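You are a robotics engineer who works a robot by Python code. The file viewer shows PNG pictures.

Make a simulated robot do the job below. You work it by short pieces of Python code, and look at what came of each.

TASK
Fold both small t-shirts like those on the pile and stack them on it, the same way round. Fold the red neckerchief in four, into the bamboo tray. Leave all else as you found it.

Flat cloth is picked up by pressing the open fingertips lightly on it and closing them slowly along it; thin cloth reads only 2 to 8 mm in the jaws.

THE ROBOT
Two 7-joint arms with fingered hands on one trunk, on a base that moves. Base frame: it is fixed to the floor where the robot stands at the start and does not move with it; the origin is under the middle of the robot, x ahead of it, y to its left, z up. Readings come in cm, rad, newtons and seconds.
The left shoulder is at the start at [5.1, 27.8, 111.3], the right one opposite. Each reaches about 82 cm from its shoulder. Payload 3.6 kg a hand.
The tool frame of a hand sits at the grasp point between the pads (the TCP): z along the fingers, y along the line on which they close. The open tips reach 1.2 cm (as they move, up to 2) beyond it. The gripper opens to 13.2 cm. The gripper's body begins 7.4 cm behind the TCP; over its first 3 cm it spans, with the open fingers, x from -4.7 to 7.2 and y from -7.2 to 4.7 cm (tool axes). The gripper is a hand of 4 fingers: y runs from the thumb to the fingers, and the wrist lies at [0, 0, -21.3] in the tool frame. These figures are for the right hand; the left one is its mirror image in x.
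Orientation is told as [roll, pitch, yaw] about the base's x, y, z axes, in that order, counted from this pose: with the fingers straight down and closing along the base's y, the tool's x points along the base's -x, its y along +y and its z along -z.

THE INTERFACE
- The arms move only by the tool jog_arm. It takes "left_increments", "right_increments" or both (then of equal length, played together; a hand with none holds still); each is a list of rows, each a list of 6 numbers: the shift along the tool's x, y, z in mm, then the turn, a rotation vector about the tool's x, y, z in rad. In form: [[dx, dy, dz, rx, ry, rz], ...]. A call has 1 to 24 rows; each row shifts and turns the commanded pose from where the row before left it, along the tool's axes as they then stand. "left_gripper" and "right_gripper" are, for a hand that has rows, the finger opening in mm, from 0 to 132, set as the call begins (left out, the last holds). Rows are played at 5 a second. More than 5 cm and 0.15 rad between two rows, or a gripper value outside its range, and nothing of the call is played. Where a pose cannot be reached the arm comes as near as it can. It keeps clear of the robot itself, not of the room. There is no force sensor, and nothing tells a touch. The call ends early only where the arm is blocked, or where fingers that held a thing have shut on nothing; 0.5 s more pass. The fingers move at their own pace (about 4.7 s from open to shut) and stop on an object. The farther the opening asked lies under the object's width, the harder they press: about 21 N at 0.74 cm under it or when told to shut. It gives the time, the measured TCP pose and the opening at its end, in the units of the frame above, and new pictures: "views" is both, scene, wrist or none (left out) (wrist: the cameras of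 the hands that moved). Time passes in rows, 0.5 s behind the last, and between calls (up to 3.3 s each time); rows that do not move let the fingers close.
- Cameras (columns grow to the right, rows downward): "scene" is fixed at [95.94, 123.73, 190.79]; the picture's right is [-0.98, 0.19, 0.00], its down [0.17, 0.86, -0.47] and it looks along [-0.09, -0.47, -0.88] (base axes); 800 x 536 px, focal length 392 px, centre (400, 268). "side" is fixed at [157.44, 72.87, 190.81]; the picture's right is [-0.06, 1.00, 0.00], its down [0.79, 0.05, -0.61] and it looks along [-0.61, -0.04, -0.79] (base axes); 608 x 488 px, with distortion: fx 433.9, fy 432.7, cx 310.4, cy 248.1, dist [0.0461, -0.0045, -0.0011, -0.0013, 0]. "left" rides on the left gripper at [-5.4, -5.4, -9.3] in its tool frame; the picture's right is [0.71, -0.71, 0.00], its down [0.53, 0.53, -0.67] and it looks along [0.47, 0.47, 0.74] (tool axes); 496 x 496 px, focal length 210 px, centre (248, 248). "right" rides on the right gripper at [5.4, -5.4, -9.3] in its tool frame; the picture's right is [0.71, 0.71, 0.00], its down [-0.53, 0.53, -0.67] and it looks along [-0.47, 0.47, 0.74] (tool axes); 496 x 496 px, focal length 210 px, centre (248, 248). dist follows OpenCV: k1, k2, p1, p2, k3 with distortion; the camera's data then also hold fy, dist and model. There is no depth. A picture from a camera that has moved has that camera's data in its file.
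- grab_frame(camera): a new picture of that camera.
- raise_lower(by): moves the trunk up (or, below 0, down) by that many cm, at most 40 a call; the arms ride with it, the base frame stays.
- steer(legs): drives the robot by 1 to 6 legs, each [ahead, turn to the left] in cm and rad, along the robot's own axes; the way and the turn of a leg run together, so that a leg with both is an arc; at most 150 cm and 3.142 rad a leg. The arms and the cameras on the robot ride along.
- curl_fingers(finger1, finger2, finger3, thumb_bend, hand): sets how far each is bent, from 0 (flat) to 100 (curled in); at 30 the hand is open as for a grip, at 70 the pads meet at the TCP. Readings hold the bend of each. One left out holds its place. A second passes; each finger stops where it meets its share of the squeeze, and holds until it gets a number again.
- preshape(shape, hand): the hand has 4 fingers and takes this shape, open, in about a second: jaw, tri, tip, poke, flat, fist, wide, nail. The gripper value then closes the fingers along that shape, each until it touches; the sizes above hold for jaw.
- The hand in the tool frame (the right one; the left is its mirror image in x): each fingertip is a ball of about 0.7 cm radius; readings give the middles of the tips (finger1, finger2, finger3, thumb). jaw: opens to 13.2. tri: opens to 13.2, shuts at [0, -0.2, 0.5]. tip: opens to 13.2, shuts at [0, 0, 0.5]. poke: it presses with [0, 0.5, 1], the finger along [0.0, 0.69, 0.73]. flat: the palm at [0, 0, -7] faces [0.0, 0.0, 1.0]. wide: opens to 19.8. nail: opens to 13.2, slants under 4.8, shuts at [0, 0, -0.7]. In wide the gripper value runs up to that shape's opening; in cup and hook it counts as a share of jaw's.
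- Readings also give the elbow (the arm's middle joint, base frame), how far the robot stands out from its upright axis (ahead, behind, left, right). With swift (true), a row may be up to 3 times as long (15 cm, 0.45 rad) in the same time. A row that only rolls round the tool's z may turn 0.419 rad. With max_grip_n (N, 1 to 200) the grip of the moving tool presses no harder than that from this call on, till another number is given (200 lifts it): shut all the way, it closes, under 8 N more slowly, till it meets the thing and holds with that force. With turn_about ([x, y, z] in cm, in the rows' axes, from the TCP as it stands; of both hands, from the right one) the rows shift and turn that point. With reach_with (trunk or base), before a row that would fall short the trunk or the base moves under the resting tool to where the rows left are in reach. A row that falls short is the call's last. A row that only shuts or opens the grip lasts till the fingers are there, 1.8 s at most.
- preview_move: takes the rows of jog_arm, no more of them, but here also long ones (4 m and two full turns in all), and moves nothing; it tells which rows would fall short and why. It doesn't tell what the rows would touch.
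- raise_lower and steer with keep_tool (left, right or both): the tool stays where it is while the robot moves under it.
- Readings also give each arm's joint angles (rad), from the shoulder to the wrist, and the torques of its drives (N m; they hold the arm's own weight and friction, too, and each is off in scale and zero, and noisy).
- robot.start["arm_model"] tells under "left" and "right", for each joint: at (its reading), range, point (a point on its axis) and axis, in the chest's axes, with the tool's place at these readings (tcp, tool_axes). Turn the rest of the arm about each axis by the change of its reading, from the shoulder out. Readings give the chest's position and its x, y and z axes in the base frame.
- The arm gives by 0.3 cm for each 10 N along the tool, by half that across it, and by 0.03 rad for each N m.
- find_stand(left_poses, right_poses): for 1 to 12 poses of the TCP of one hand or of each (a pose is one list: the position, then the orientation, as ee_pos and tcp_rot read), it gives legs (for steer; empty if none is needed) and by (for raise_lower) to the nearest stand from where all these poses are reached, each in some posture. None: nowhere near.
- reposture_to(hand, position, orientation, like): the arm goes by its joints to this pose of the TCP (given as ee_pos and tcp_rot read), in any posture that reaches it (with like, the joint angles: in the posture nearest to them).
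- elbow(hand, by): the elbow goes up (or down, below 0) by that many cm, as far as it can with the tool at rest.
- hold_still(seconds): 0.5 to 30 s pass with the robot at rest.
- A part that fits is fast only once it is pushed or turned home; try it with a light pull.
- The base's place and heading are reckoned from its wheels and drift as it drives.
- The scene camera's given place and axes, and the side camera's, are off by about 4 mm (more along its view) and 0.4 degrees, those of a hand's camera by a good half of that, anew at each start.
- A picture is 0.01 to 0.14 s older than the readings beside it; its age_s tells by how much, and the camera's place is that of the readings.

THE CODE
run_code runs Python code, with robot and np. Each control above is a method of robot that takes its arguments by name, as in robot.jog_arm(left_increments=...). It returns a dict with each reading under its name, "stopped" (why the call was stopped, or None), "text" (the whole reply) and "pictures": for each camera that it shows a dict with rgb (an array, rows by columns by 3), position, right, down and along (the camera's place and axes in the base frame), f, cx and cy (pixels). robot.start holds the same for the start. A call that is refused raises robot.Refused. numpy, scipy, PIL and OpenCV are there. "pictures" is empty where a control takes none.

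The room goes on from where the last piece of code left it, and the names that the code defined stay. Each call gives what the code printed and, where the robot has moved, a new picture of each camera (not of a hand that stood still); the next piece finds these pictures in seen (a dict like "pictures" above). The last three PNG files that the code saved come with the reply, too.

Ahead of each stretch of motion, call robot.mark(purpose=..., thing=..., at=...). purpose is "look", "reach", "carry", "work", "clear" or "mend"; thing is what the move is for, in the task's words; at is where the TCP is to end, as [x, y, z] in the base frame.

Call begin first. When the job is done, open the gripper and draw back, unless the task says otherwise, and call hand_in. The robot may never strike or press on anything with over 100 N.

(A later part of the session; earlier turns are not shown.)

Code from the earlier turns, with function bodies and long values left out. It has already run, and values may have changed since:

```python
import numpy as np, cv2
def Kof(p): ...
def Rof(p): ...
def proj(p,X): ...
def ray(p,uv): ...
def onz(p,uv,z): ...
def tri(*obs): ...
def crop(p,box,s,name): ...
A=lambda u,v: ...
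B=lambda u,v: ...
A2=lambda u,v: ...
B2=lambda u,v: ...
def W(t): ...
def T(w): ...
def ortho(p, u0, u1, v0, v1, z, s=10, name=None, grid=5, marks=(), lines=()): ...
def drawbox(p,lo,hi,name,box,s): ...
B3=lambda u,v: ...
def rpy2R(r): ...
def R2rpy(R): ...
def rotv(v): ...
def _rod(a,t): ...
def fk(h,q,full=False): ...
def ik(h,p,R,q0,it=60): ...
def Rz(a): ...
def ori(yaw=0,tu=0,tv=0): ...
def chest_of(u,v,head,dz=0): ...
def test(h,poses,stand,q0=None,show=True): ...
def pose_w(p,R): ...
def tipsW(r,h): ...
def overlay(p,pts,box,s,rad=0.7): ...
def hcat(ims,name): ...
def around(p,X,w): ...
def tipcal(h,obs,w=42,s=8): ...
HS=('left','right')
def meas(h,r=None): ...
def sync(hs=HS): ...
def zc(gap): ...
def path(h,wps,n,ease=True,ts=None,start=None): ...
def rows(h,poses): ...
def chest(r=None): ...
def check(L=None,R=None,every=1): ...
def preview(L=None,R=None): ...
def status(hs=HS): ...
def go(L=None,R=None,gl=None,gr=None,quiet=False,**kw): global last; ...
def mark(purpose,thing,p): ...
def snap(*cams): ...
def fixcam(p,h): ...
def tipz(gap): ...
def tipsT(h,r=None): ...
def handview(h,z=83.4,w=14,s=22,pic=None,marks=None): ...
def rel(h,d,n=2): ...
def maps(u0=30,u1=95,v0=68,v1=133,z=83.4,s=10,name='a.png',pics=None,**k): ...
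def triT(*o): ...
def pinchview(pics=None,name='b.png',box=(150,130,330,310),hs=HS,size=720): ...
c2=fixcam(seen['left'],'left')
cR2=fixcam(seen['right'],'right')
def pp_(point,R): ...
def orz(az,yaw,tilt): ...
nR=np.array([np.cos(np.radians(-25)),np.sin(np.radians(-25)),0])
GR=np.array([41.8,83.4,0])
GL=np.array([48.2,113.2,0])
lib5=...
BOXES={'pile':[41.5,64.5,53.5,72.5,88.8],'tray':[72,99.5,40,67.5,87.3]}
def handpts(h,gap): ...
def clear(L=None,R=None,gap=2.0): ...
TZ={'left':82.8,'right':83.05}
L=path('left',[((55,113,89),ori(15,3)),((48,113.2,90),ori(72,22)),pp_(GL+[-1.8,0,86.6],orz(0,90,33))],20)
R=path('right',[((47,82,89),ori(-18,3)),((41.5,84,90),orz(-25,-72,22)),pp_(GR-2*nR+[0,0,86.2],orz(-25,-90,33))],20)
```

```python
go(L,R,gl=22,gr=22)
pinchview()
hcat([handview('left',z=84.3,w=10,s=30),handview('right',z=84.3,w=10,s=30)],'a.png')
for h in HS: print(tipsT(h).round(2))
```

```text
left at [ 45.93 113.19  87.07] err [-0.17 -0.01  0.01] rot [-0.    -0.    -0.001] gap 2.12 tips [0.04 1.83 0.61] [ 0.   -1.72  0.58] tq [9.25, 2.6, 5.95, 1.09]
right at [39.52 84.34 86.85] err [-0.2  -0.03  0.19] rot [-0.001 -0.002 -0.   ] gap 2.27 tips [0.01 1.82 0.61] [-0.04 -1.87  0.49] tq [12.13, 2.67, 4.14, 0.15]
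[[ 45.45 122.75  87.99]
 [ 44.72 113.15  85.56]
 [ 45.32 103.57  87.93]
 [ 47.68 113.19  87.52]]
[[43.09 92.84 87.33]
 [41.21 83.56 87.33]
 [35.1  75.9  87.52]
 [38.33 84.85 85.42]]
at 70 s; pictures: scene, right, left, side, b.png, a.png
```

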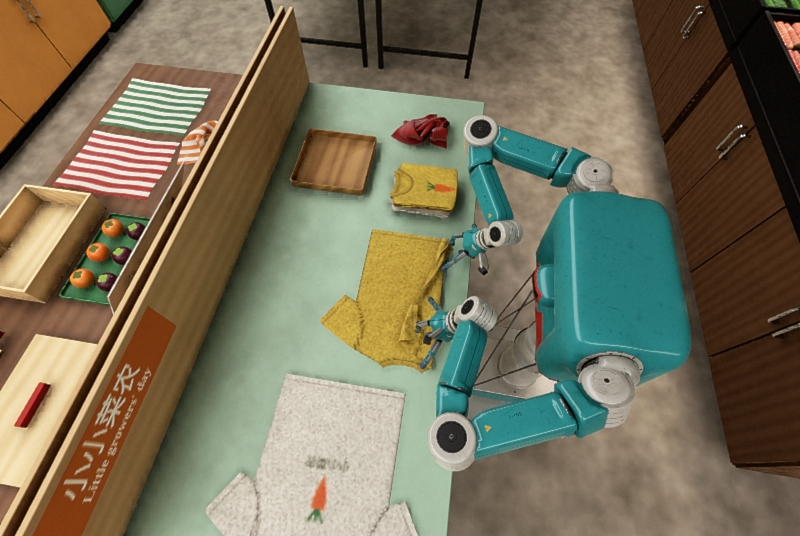

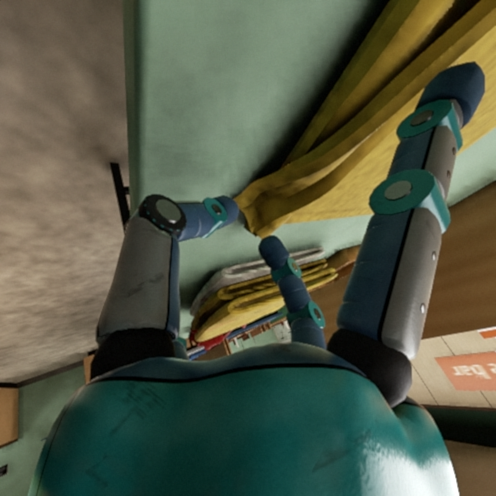

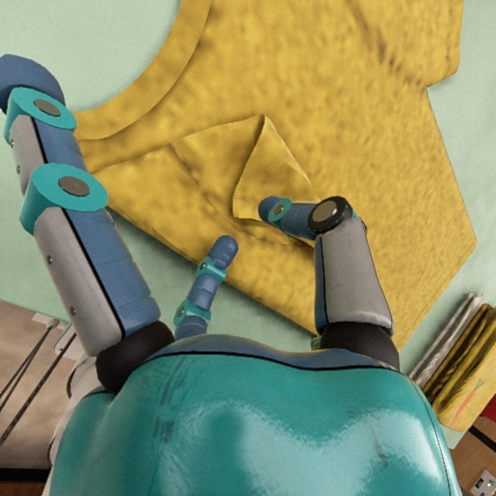

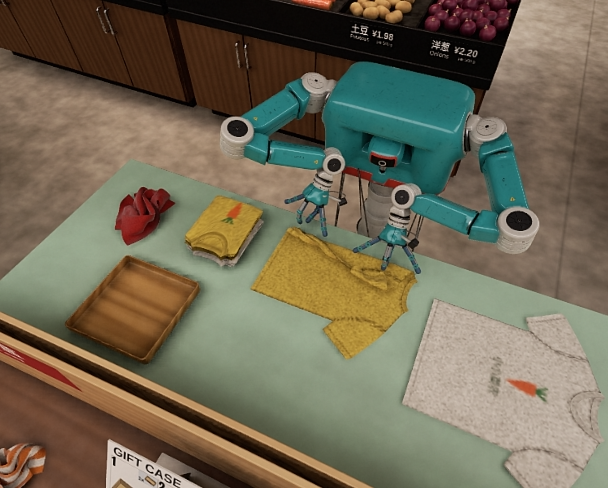

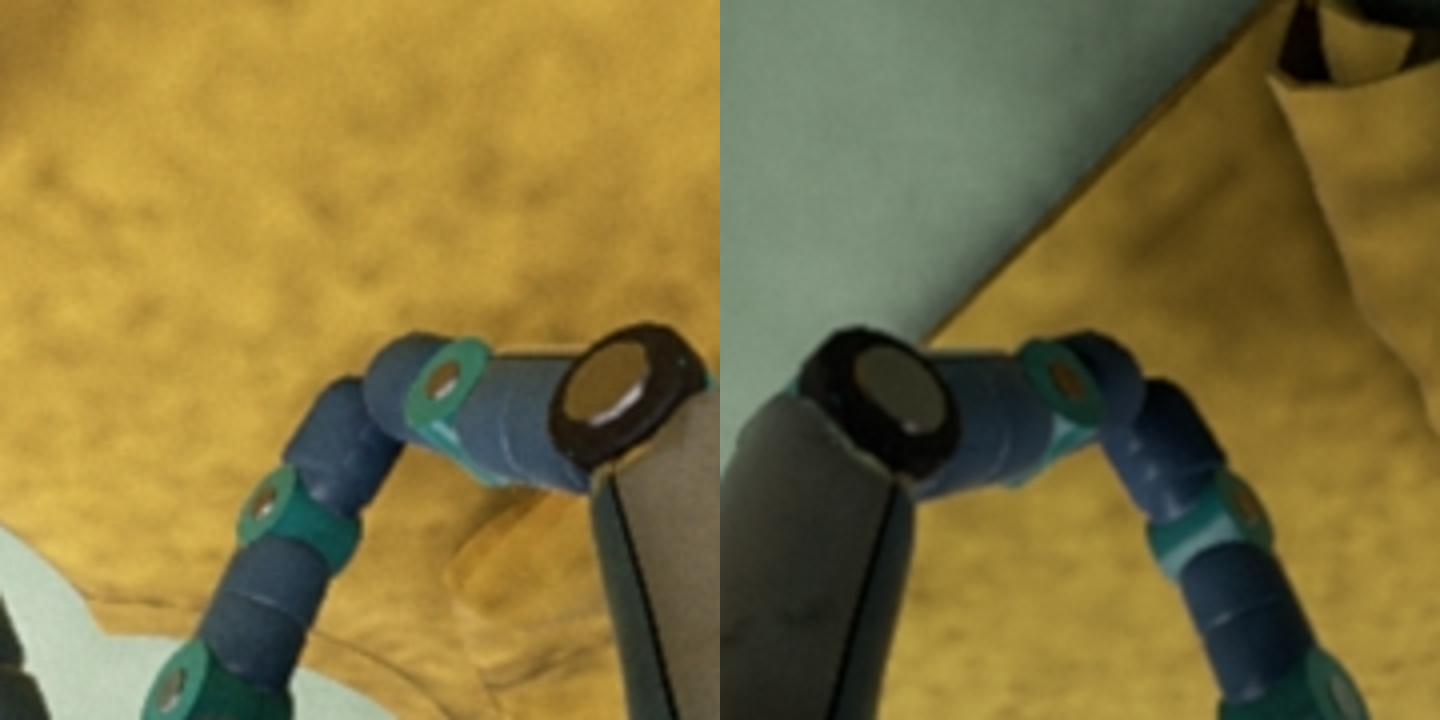

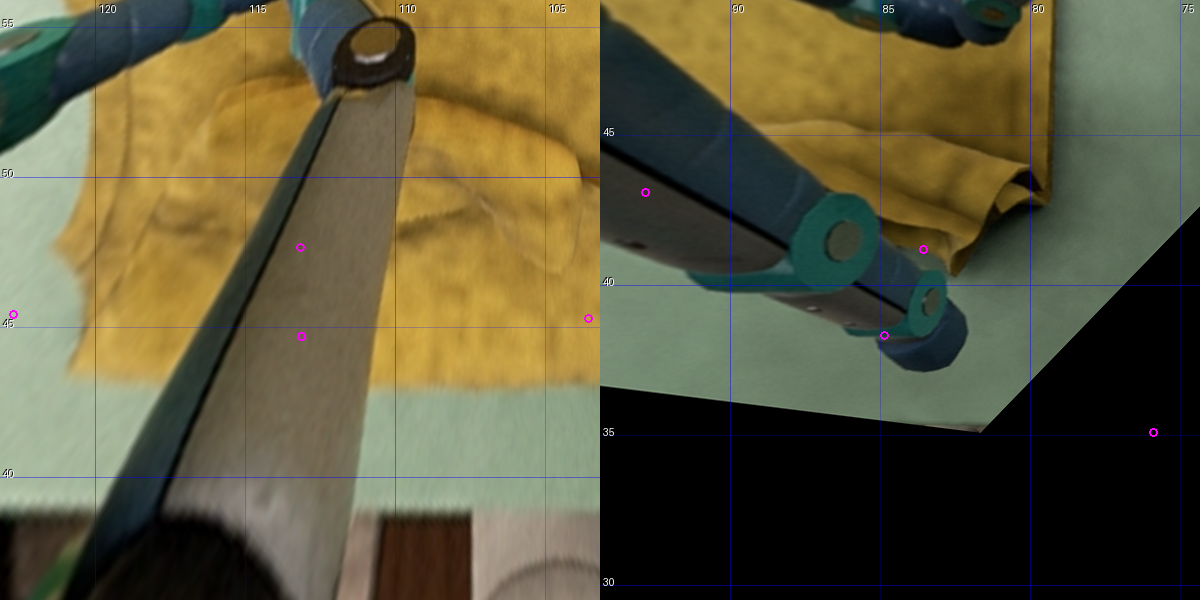

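```python
cL3,cR3=fixcam(seen['left'],'left'),fixcam(seen['right'],'right')
pinchview(box=(170,110,350,290))
print('hem corner',triT((cR2,(250+755/6,90+240/6)),(cR3,(234,199))))
print('sleeve tip',triT((c2,(252,224)),(cL3,(236,217))),T(onz(cL3,(236,217),84.4)))
hcat([handview('left',z=84.3,w=10,s=30),handview('right',z=84.3,w=10,s=30)],'a.png')
```

```text
hem corner (array([40.18, 83.32, 83.22]), [0.29, 0.29])
sleeve tip (array([ 47.02, 113.56,  83.72]), [0.41, 0.41]) [ 46.62501345 113.54927034  84.4       ]
at 70 s; pictures: b.png, a.png
```

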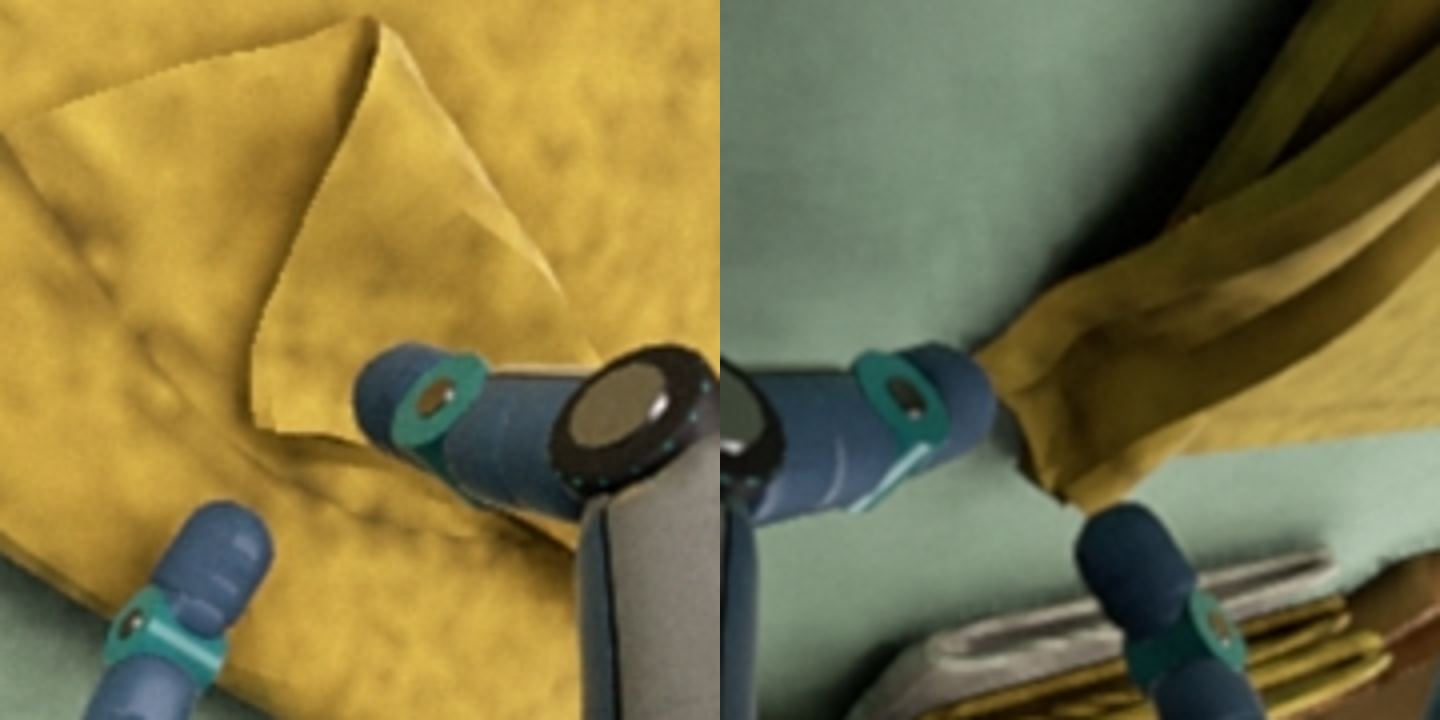

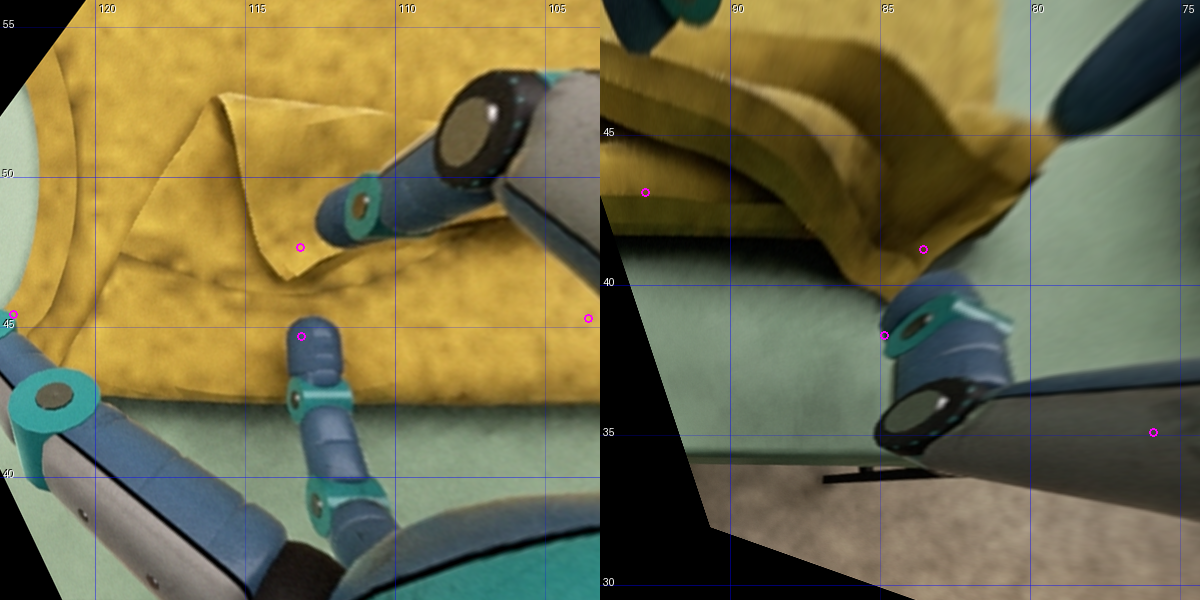

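```python
RL,RR=orz(0,90,33),orz(-25,-90,33)
L=path('left',[pp_((47.0,113.1,84.95),RL),pp_((49.0,113.0,84.85),RL)],8,ts=[1,2])
R=path('right',[pp_((41.0,85.2,84.6),RR),pp_((42.9,84.3,84.5),RR)],8,ts=[1,2])
clear(L,R,2.2)
go(L,R)
pp=snap('left','right'); pinchview(pp,box=(170,110,350,290))
for h in HS: print(tipsT(h).round(2))
```

```text
left tips>table 0.45  rest>table 1.46 (row 7 pt 2) pile 30.2 tray 42.4
right tips>table -0.15  rest>table 0.86 (row 7 pt 3) pile 4.1 tray 31.0
hands apart 8.1 (np.int64(3), np.int64(4), np.int64(4))
left at [ 48.54 112.97  85.4 ] err [-0.16 -0.03  0.09] rot [-0.    -0.    -0.001] gap 2.12 tips [0.04 1.83 0.61] [ 0.   -1.72  0.58] tq [8.89, 2.48, 5.92, 1.38]
right at [42.42 84.39 85.2 ] err [-0.21 -0.04  0.24] rot [-0.001 -0.002 -0.   ] gap 2.27 tips [0.01 1.82 0.61] [-0.04 -1.87  0.49] tq [11.36, 2.1, 3.97, -0.55]
[[ 48.06 122.53  86.32]
 [ 47.34 112.93  83.89]
 [ 47.94 103.35  86.26]
 [ 50.3  112.97  85.85]]
[[45.99 92.88 85.68]
 [44.11 83.61 85.68]
 [38.   75.94 85.87]
 [41.23 84.9  83.77]]
at 72 s; pictures: scene, right, left, side, b.png
```

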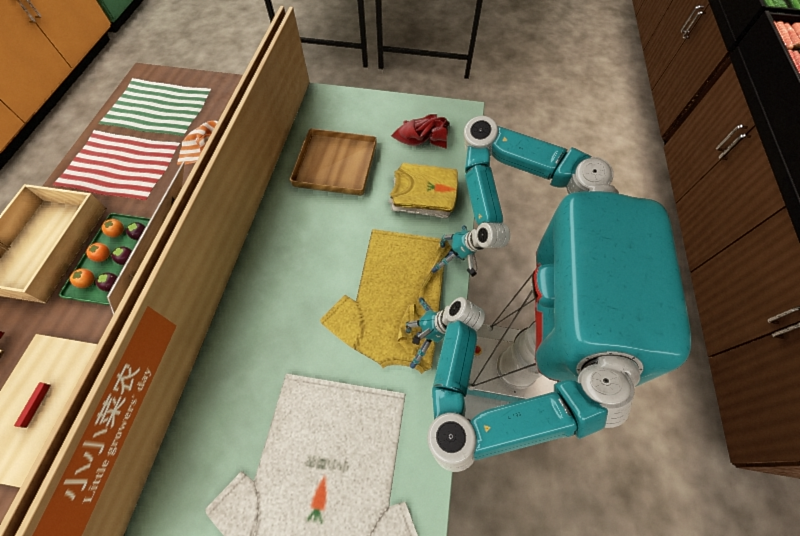

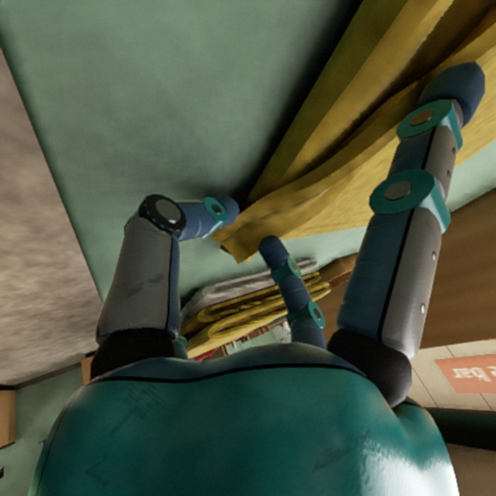

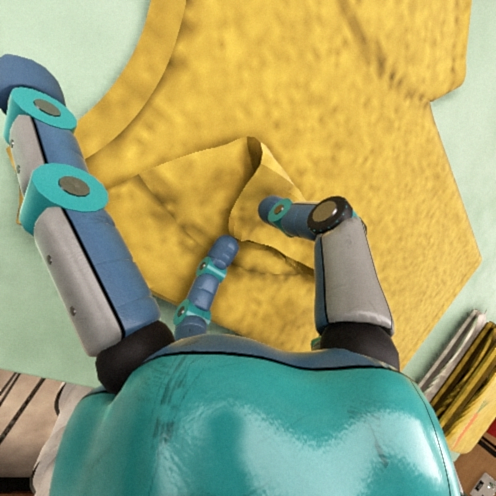

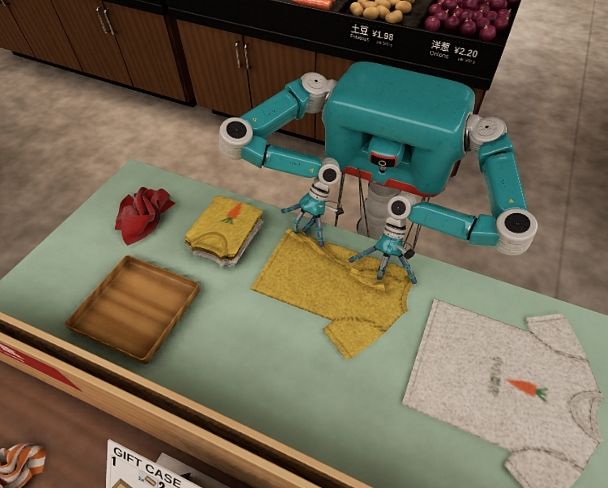

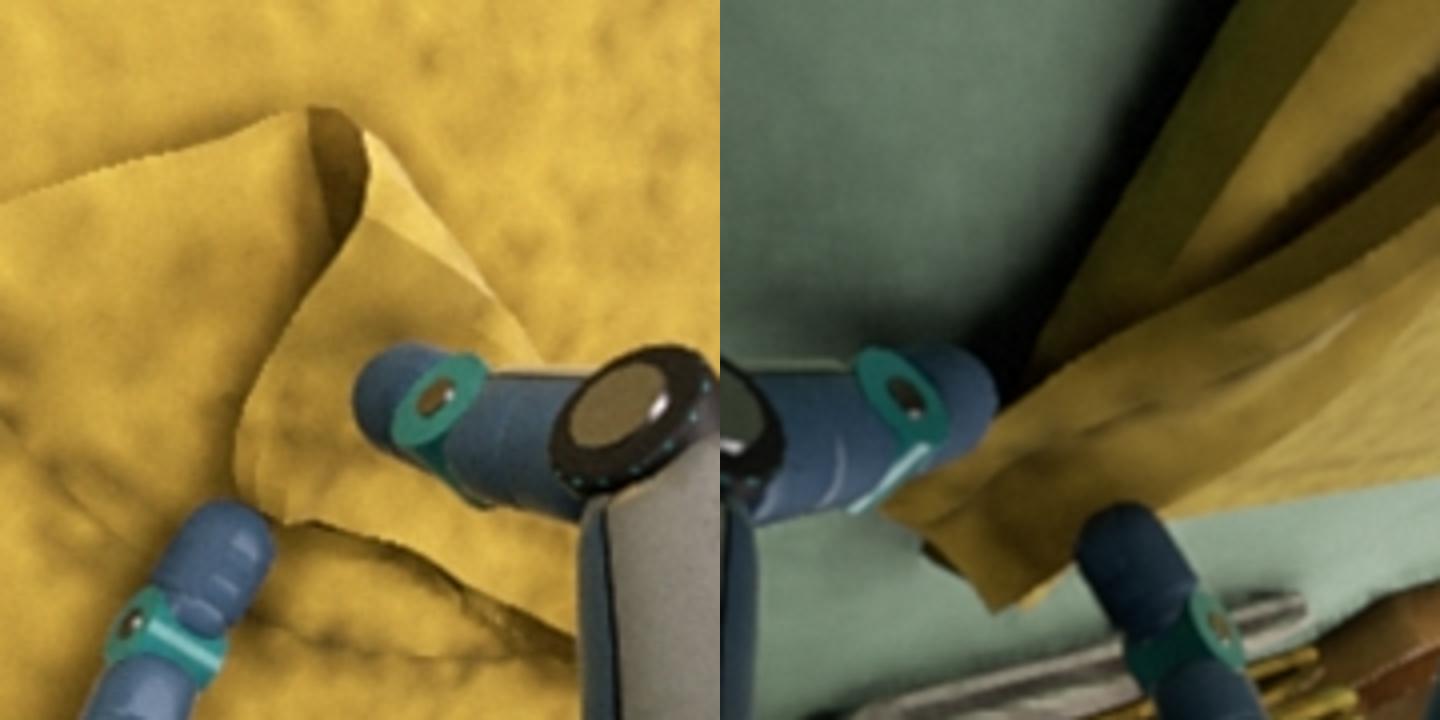

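```python
RL2,RR2=orz(0,90,14),orz(-25,-90,22)
L=path('left',[pp_((49.25,113.0,84.3),RL2)],3); R=path('right',[pp_((43.05,84.25,84.3),RR2)],3)
go(L,R,quiet=True)
go(rel('left',(0,0,0),6),rel('right',(-0.3,0.1,0.1),6),gl=0,gr=0)
pp=snap('left','right'); pinchview(pp,box=(170,110,350,290),name='a.png')
L=path('left',[pp_((50.6,113.0,87.0),orz(0,90,5))],5); R=path('right',[pp_((43.6,83.8,87.2),orz(-18,-90,10))],5)
go(L,R)
pp=snap('left','right'); pinchview(pp,box=(170,110,350,290))
```

```text
left at [ 49.02 112.94  84.91] err [-0.1  -0.06  0.08] rot [-0.004  0.    -0.   ] gap 0.0 tips [0.   0.39 0.85] [ 0.02 -0.15  0.42] tq [9.34, 2.57, 6.05, 1.07]
right at [42.42 84.4  85.17] err [-0.14 -0.04  0.26] rot [-0.003  0.001 -0.002] gap 0.0 tips [0.01 0.34 0.78] [ 0.02 -0.32  0.55] tq [12.52, 1.9, 5.25, -0.6]
left at [ 50.37 112.95  87.61] err [-0.18 -0.05  0.06] rot [ 0.002 -0.002  0.002] gap 0.0 tips [-0.03  0.68  0.74] [ 0.03 -0.16  0.34] tq [10.0, 3.0, 6.43, 0.73]
right at [43.43 83.73 87.9 ] err [-0.08 -0.1   0.16] rot [ 0.005 -0.003 -0.001] gap 0.0 tips [-0.03  0.62  0.72] [ 0.03 -0.34  0.38] tq [12.95, 3.17, 5.46, -0.92]
at 78 s; pictures: scene, right, left, side, a.png, b.png
```

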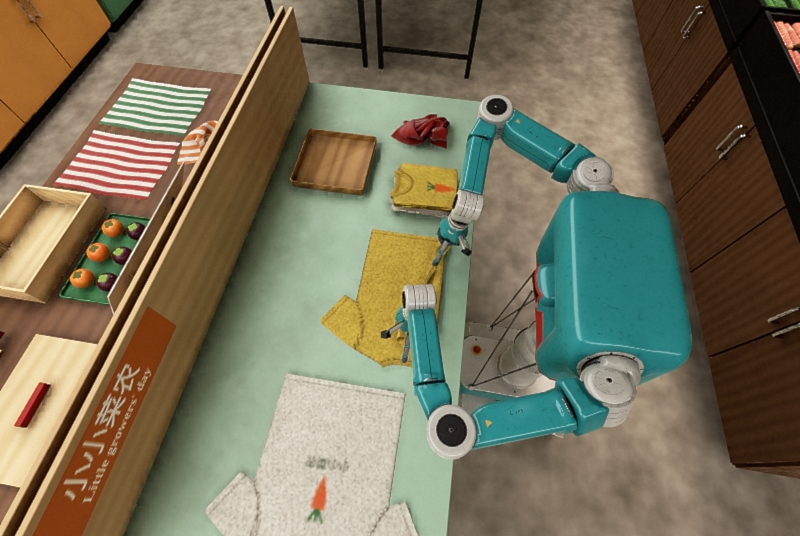

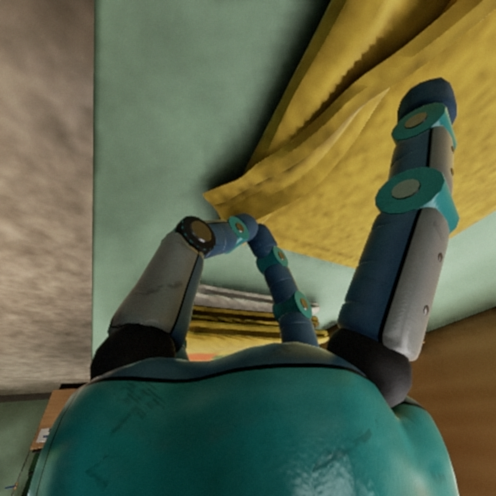

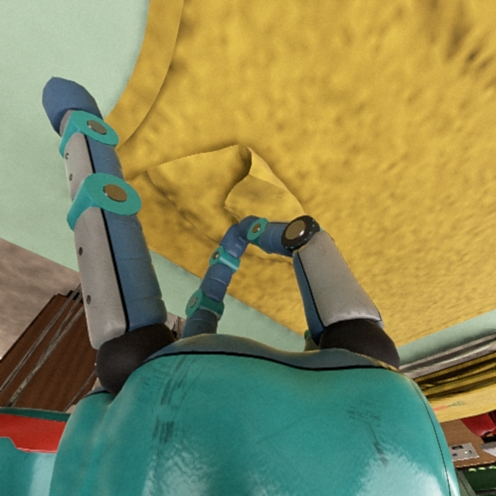

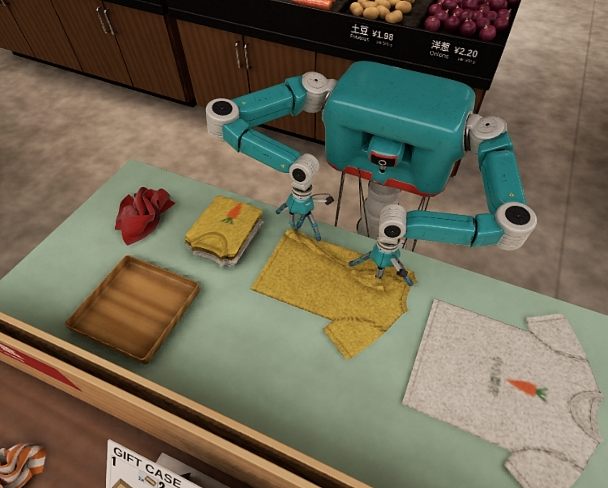

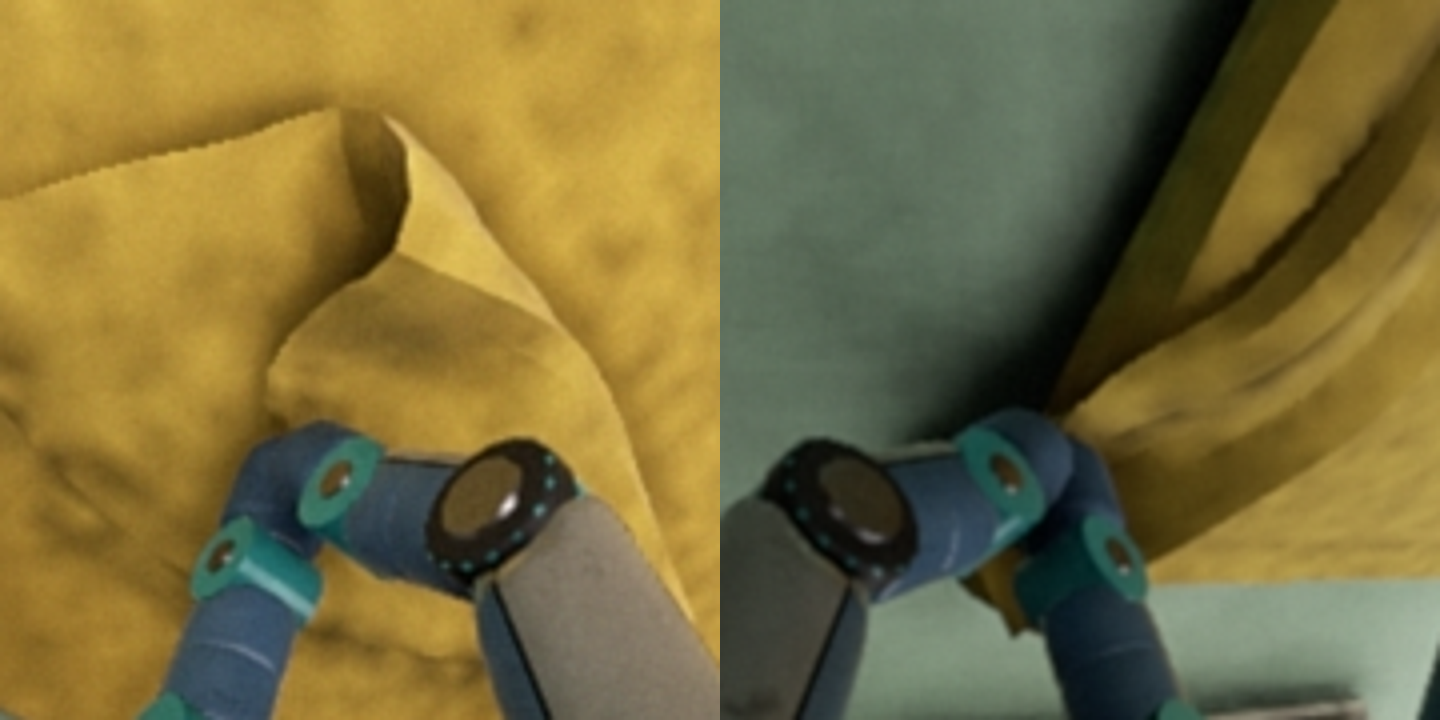

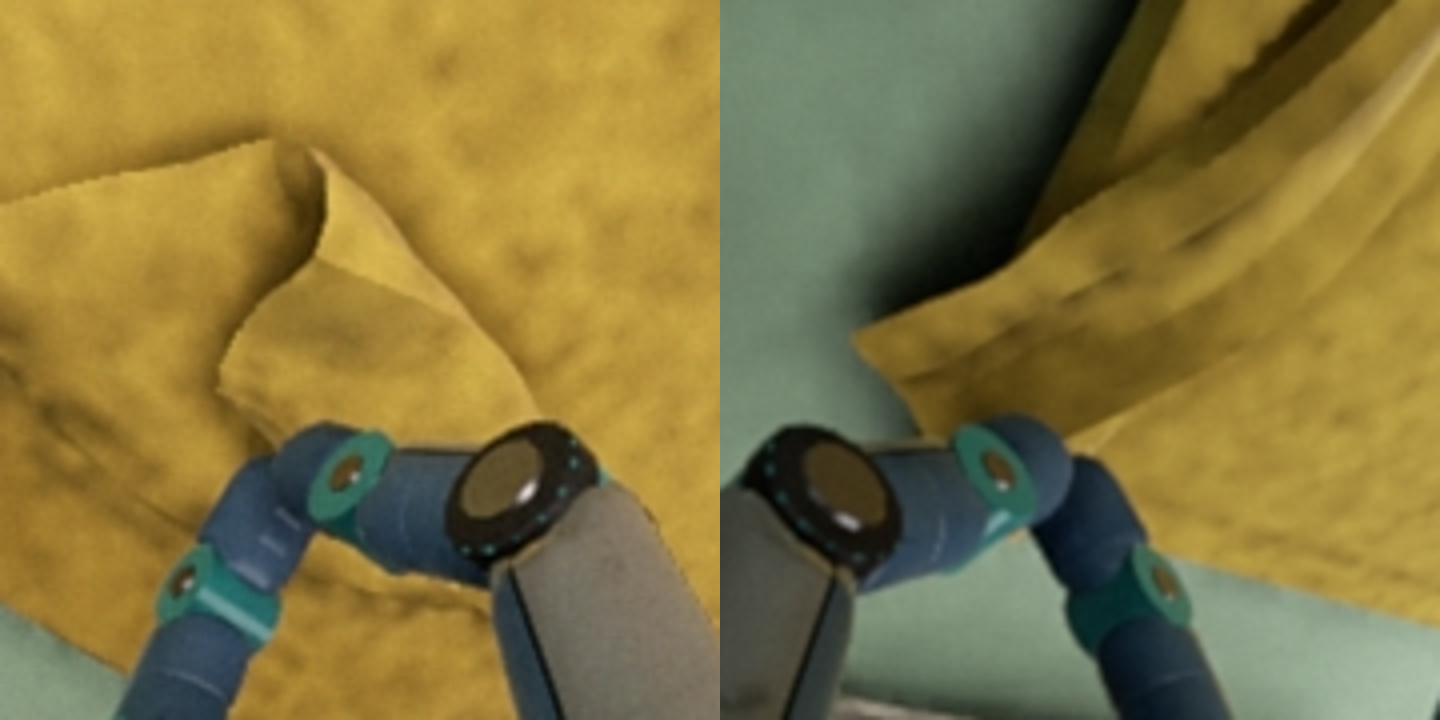

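```python
L=path('left',[((47.5,111.5,88.3),ori(45)),((44.6,110.5,86.3),ori(0))],14)
R=path('right',[((41,85,88.5),ori(-55)),((38.8,85.8,86.3),ori(-12))],14)
check(L,R); clear(L,R,4.5); mark('mend','yellow t-shirt',(61,110.5,85))
go(L,R,gl=48,gr=40)
pp=snap('left','right','scene')
hcat([handview('left',z=84.3,w=12,s=25,pic=pp['left']),handview('right',z=84.3,w=12,s=25,pic=pp['right'])],'a.png')
ortho(pp['scene'],33,63,73,128,84.2,22,'b.png')
```

```text
left ik err max 0.02 qmin [ 1.39  0.69 -1.29  1.79 -1.73  1.52 -0.07] qmax [ 1.42  0.73 -1.23  1.89 -1.63  1.56  1.27] step 0.6 cm 0.140 rad
right ik err max 0.01 qmin [ 1.47  0.92 -1.43  2.14  1.38 -1.44  0.19] qmax [ 1.5   0.97 -1.39  2.19  1.57 -1.38  1.76] step 0.6 cm 0.151 rad
left tips>table 2.30  rest>table 2.45 (row 13 pt 6) pile 30.0 tray 41.5
right tips>table 2.05  rest>table 2.20 (row 13 pt 6) pile 1.4 tray 26.4
hands apart 8.8 (np.int64(2), np.int64(4), np.int64(4))
Traceback (most recent call last):
  File "code38", line 5, in <module>
    go(L,R,gl=48,gr=40)
    ~~^^^^^^^^^^^^^^^^^
Refused: row 7 steps farther than a row can; nothing moved
at 78 s; pictures: scene, side
```

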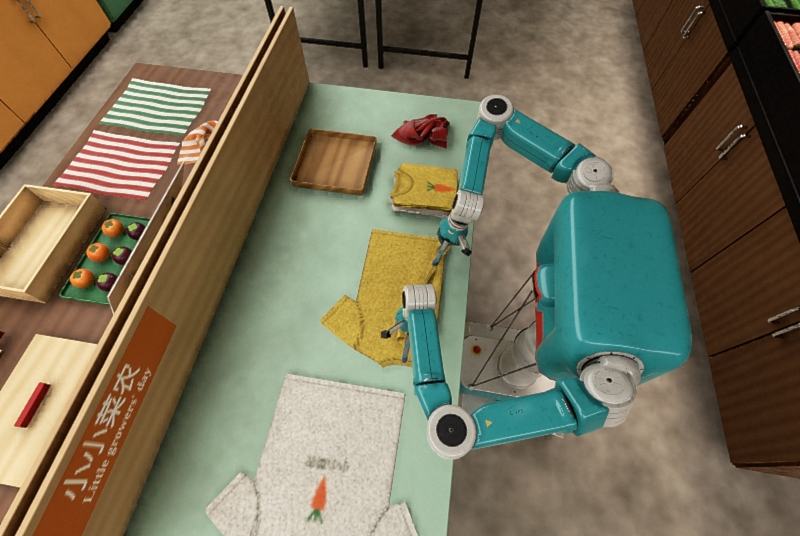

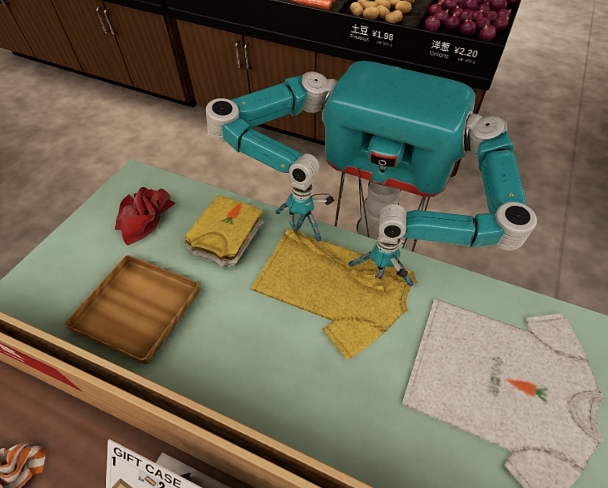

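```python
def plan(Lw=None,Rw=None,n=4,ts=None,vmax=3.5,wmax=0.145,ease=True,gap=2.0,show=True):
    while True:
        out=[path(h,w,n,ease,ts) if w else None for h,w in (('left',Lw),('right',Rw))]
        ok=True
        for h,ps in zip(HS,out):
            if ps:
                rw=np.array(rows(h,ps))
                if np.linalg.norm(rw[:,:3],axis=1).max()>vmax*10 or np.linalg.norm(rw[:,3:],axis=1).max()>wmax: ok=False
        if ok: break
        n+=1
    if show: print('rows',n); check(*out); clear(*out,gap)
    return out
L,R=plan([((47.5,111.5,88.3),ori(45)),((44.6,110.5,86.3),ori(0))],[((41,85.5,88.5),ori(-55)),((38.8,85.8,86.3),ori(-12))],gap=4.5)
go(L,R,gl=48,gr=40)
pp=snap('left','right','scene')
hcat([handview('left',z=84.3,w=12,s=25,pic=pp['left']),handview('right',z=84.3,w=12,s=25,pic=pp['right'])],'a.png')
ortho(pp['scene'],33,63,73,128,84.2,22,'b.png')
```

```text
rows 15
left ik err max 0.02 qmin [ 1.39  0.69 -1.29  1.79 -1.73  1.52 -0.07] qmax [ 1.42  0.73 -1.23  1.89 -1.63  1.56  1.28] step 0.6 cm 0.131 rad
right ik err max 0.01 qmin [ 1.47  0.92 -1.43  2.13  1.38 -1.44  0.19] qmax [ 1.5   0.96 -1.39  2.19  1.57 -1.39  1.77] step 0.5 cm 0.141 rad
left tips>table 2.30  rest>table 2.45 (row 14 pt 6) pile 30.0 tray 41.5
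right tips>table 2.05  rest>table 2.20 (row 14 pt 6) pile 1.6 tray 26.5
hands apart 8.4 (np.int64(3), np.int64(4), np.int64(4))
left at [ 44.42 110.45  86.36] err [-0.18 -0.05  0.06] rot [ 0.002  0.004 -0.   ] gap 4.68 tips [-0.03  3.07  0.61] [ 0.05 -3.1   0.52] tq [9.78, 2.18, 6.66, 1.09]
right at [38.66 85.73 86.45] err [-0.14 -0.07  0.15] rot [0.    0.    0.002] gap 4.03 tips [-0.05  2.7   0.52] [-0.05 -2.7   0.53] tq [11.89, 2.78, 4.74, -0.56]
at 82 s; pictures: scene, right, left, side, a.png, b.png
```

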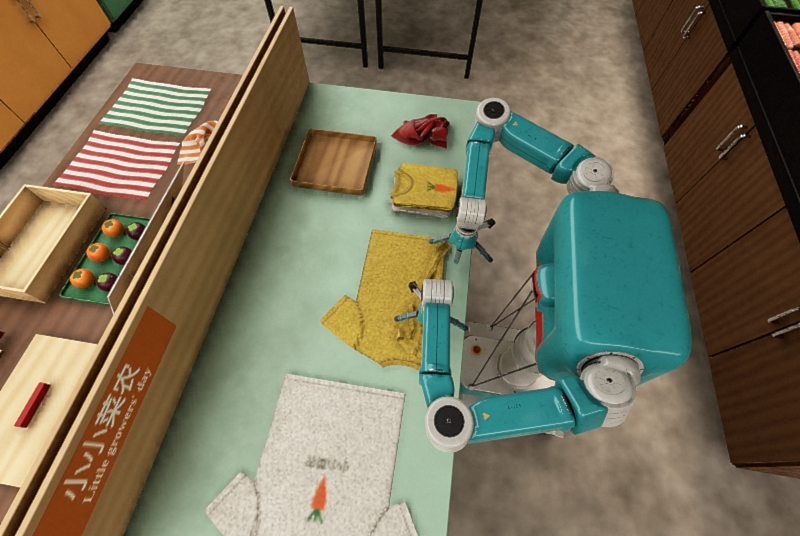

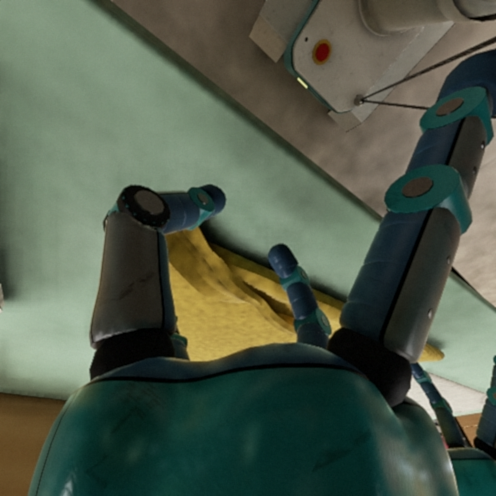

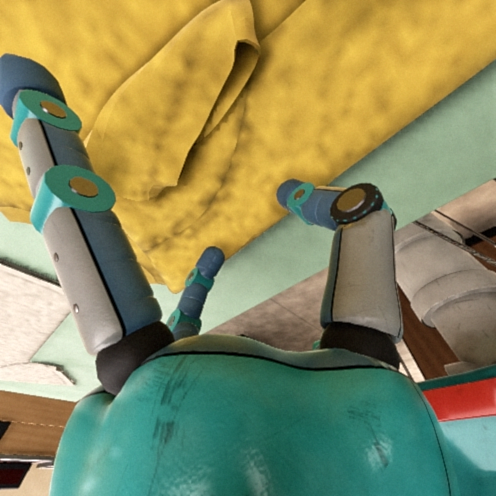

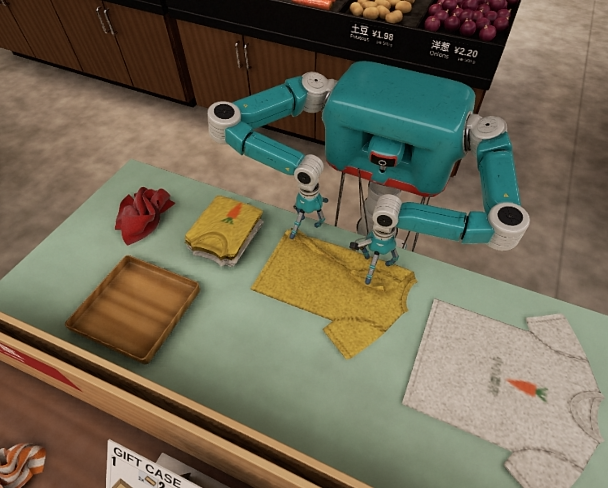

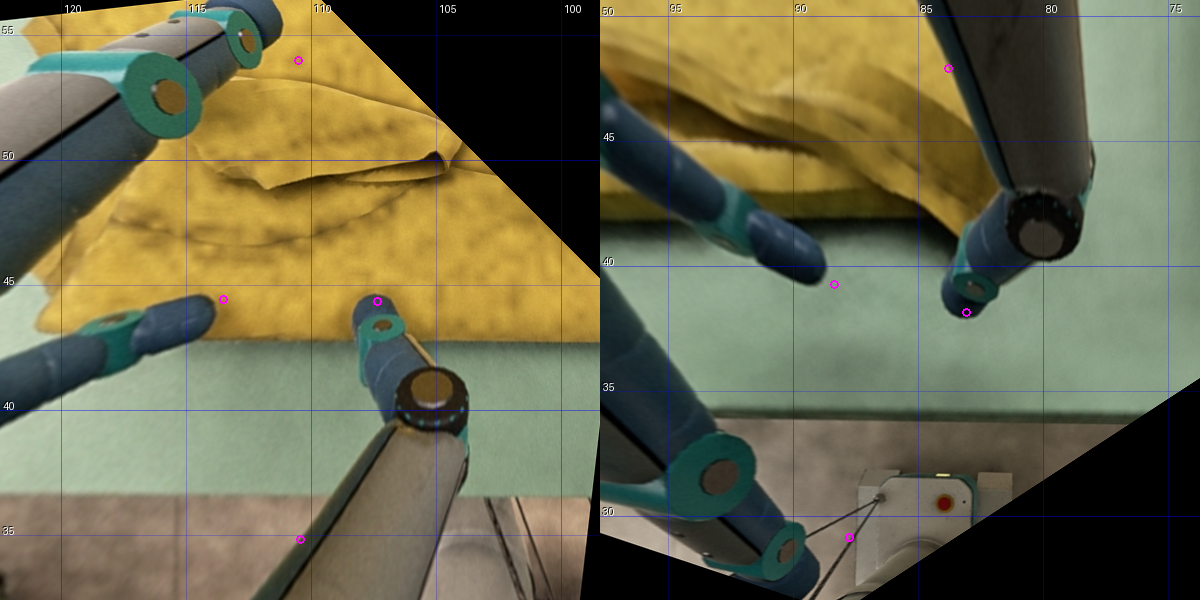

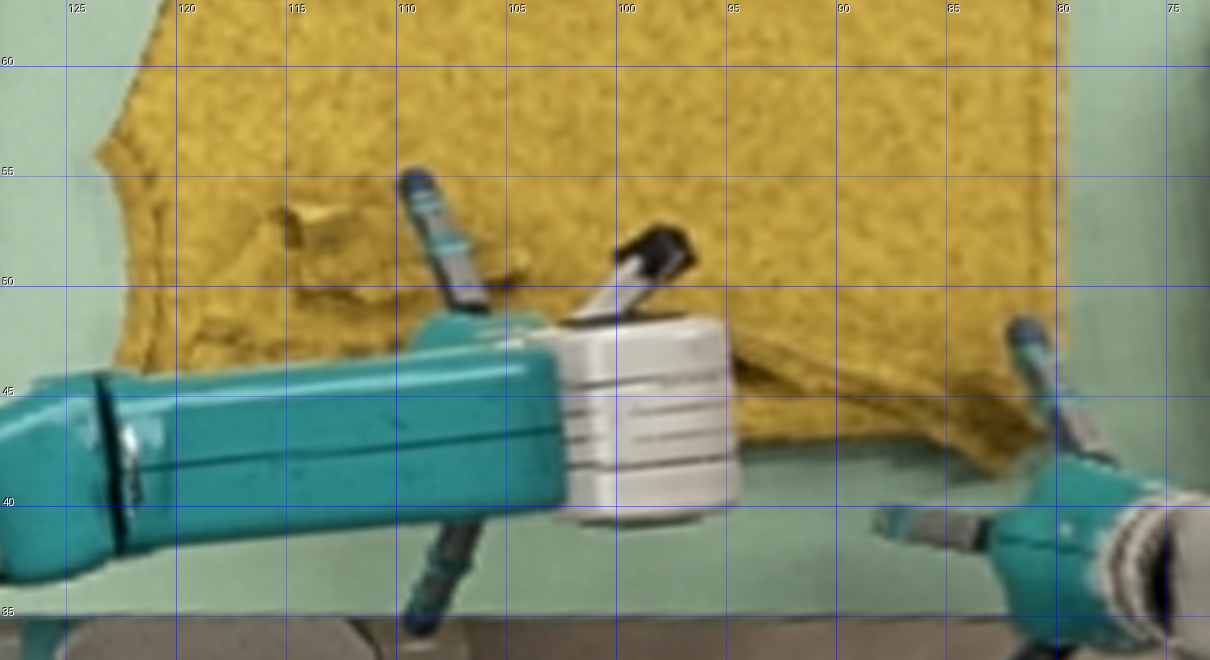

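```python
L,R=plan([((46.8,110.2,84.9),ori(0)),((50,110.2,84.85),ori(0)),((55,110.2,84.85),ori(0))],[((40.2,85.9,84.55),ori(-12)),((42.9,85.6,85.1),ori(-8)),((47.0,85.2,85.05),ori(-4))],n=12,ts=[1,2,3.2],gap=4.5)
go(L,R)
pp=snap('left','right','scene')
hcat([handview('left',z=84.3,w=12,s=25,pic=pp['left']),handview('right',z=84.3,w=12,s=25,pic=pp['right'])],'a.png')
ortho(pp['scene'],33,63,73,128,84.2,22,'b.png')
```

```text
rows 12
left ik err max 0.02 qmin [ 1.39  0.57 -1.3   1.42 -1.69  1.49 -0.43] qmax [ 1.43  0.69 -1.29  1.88 -1.66  1.52 -0.09] step 1.2 cm 0.000 rad
right ik err max 0.02 qmin [ 1.45  0.87 -1.46  1.87  1.47 -1.37 -0.22] qmax [ 1.47  0.92 -1.44  2.19  1.54 -1.36  0.19] step 1.0 cm 0.023 rad
left tips>table 0.85  rest>table 1.00 (row 7 pt 6) pile 30.8 tray 37.7
right tips>table 0.31  rest>table 0.46 (row 3 pt 6) pile 7.1 tray 22.3
hands apart 14.2 (np.int64(2), np.int64(3), np.int64(2))
left at [ 54.92 110.13  84.93] err [-0.08 -0.07  0.08] rot [-0.     0.004  0.002] gap 4.68 tips [-0.03  3.07  0.61] [ 0.05 -3.1   0.52] tq [11.12, 2.84, 6.49, 0.93]
right at [46.91 85.19 85.26] err [-0.09 -0.01  0.21] rot [ 0.003  0.002 -0.001] gap 4.03 tips [-0.05  2.7   0.52] [-0.05 -2.7   0.53] tq [13.29, 2.82, 5.54, -1.21]
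at 85 s; pictures: scene, right, left, side, a.png, b.png
```

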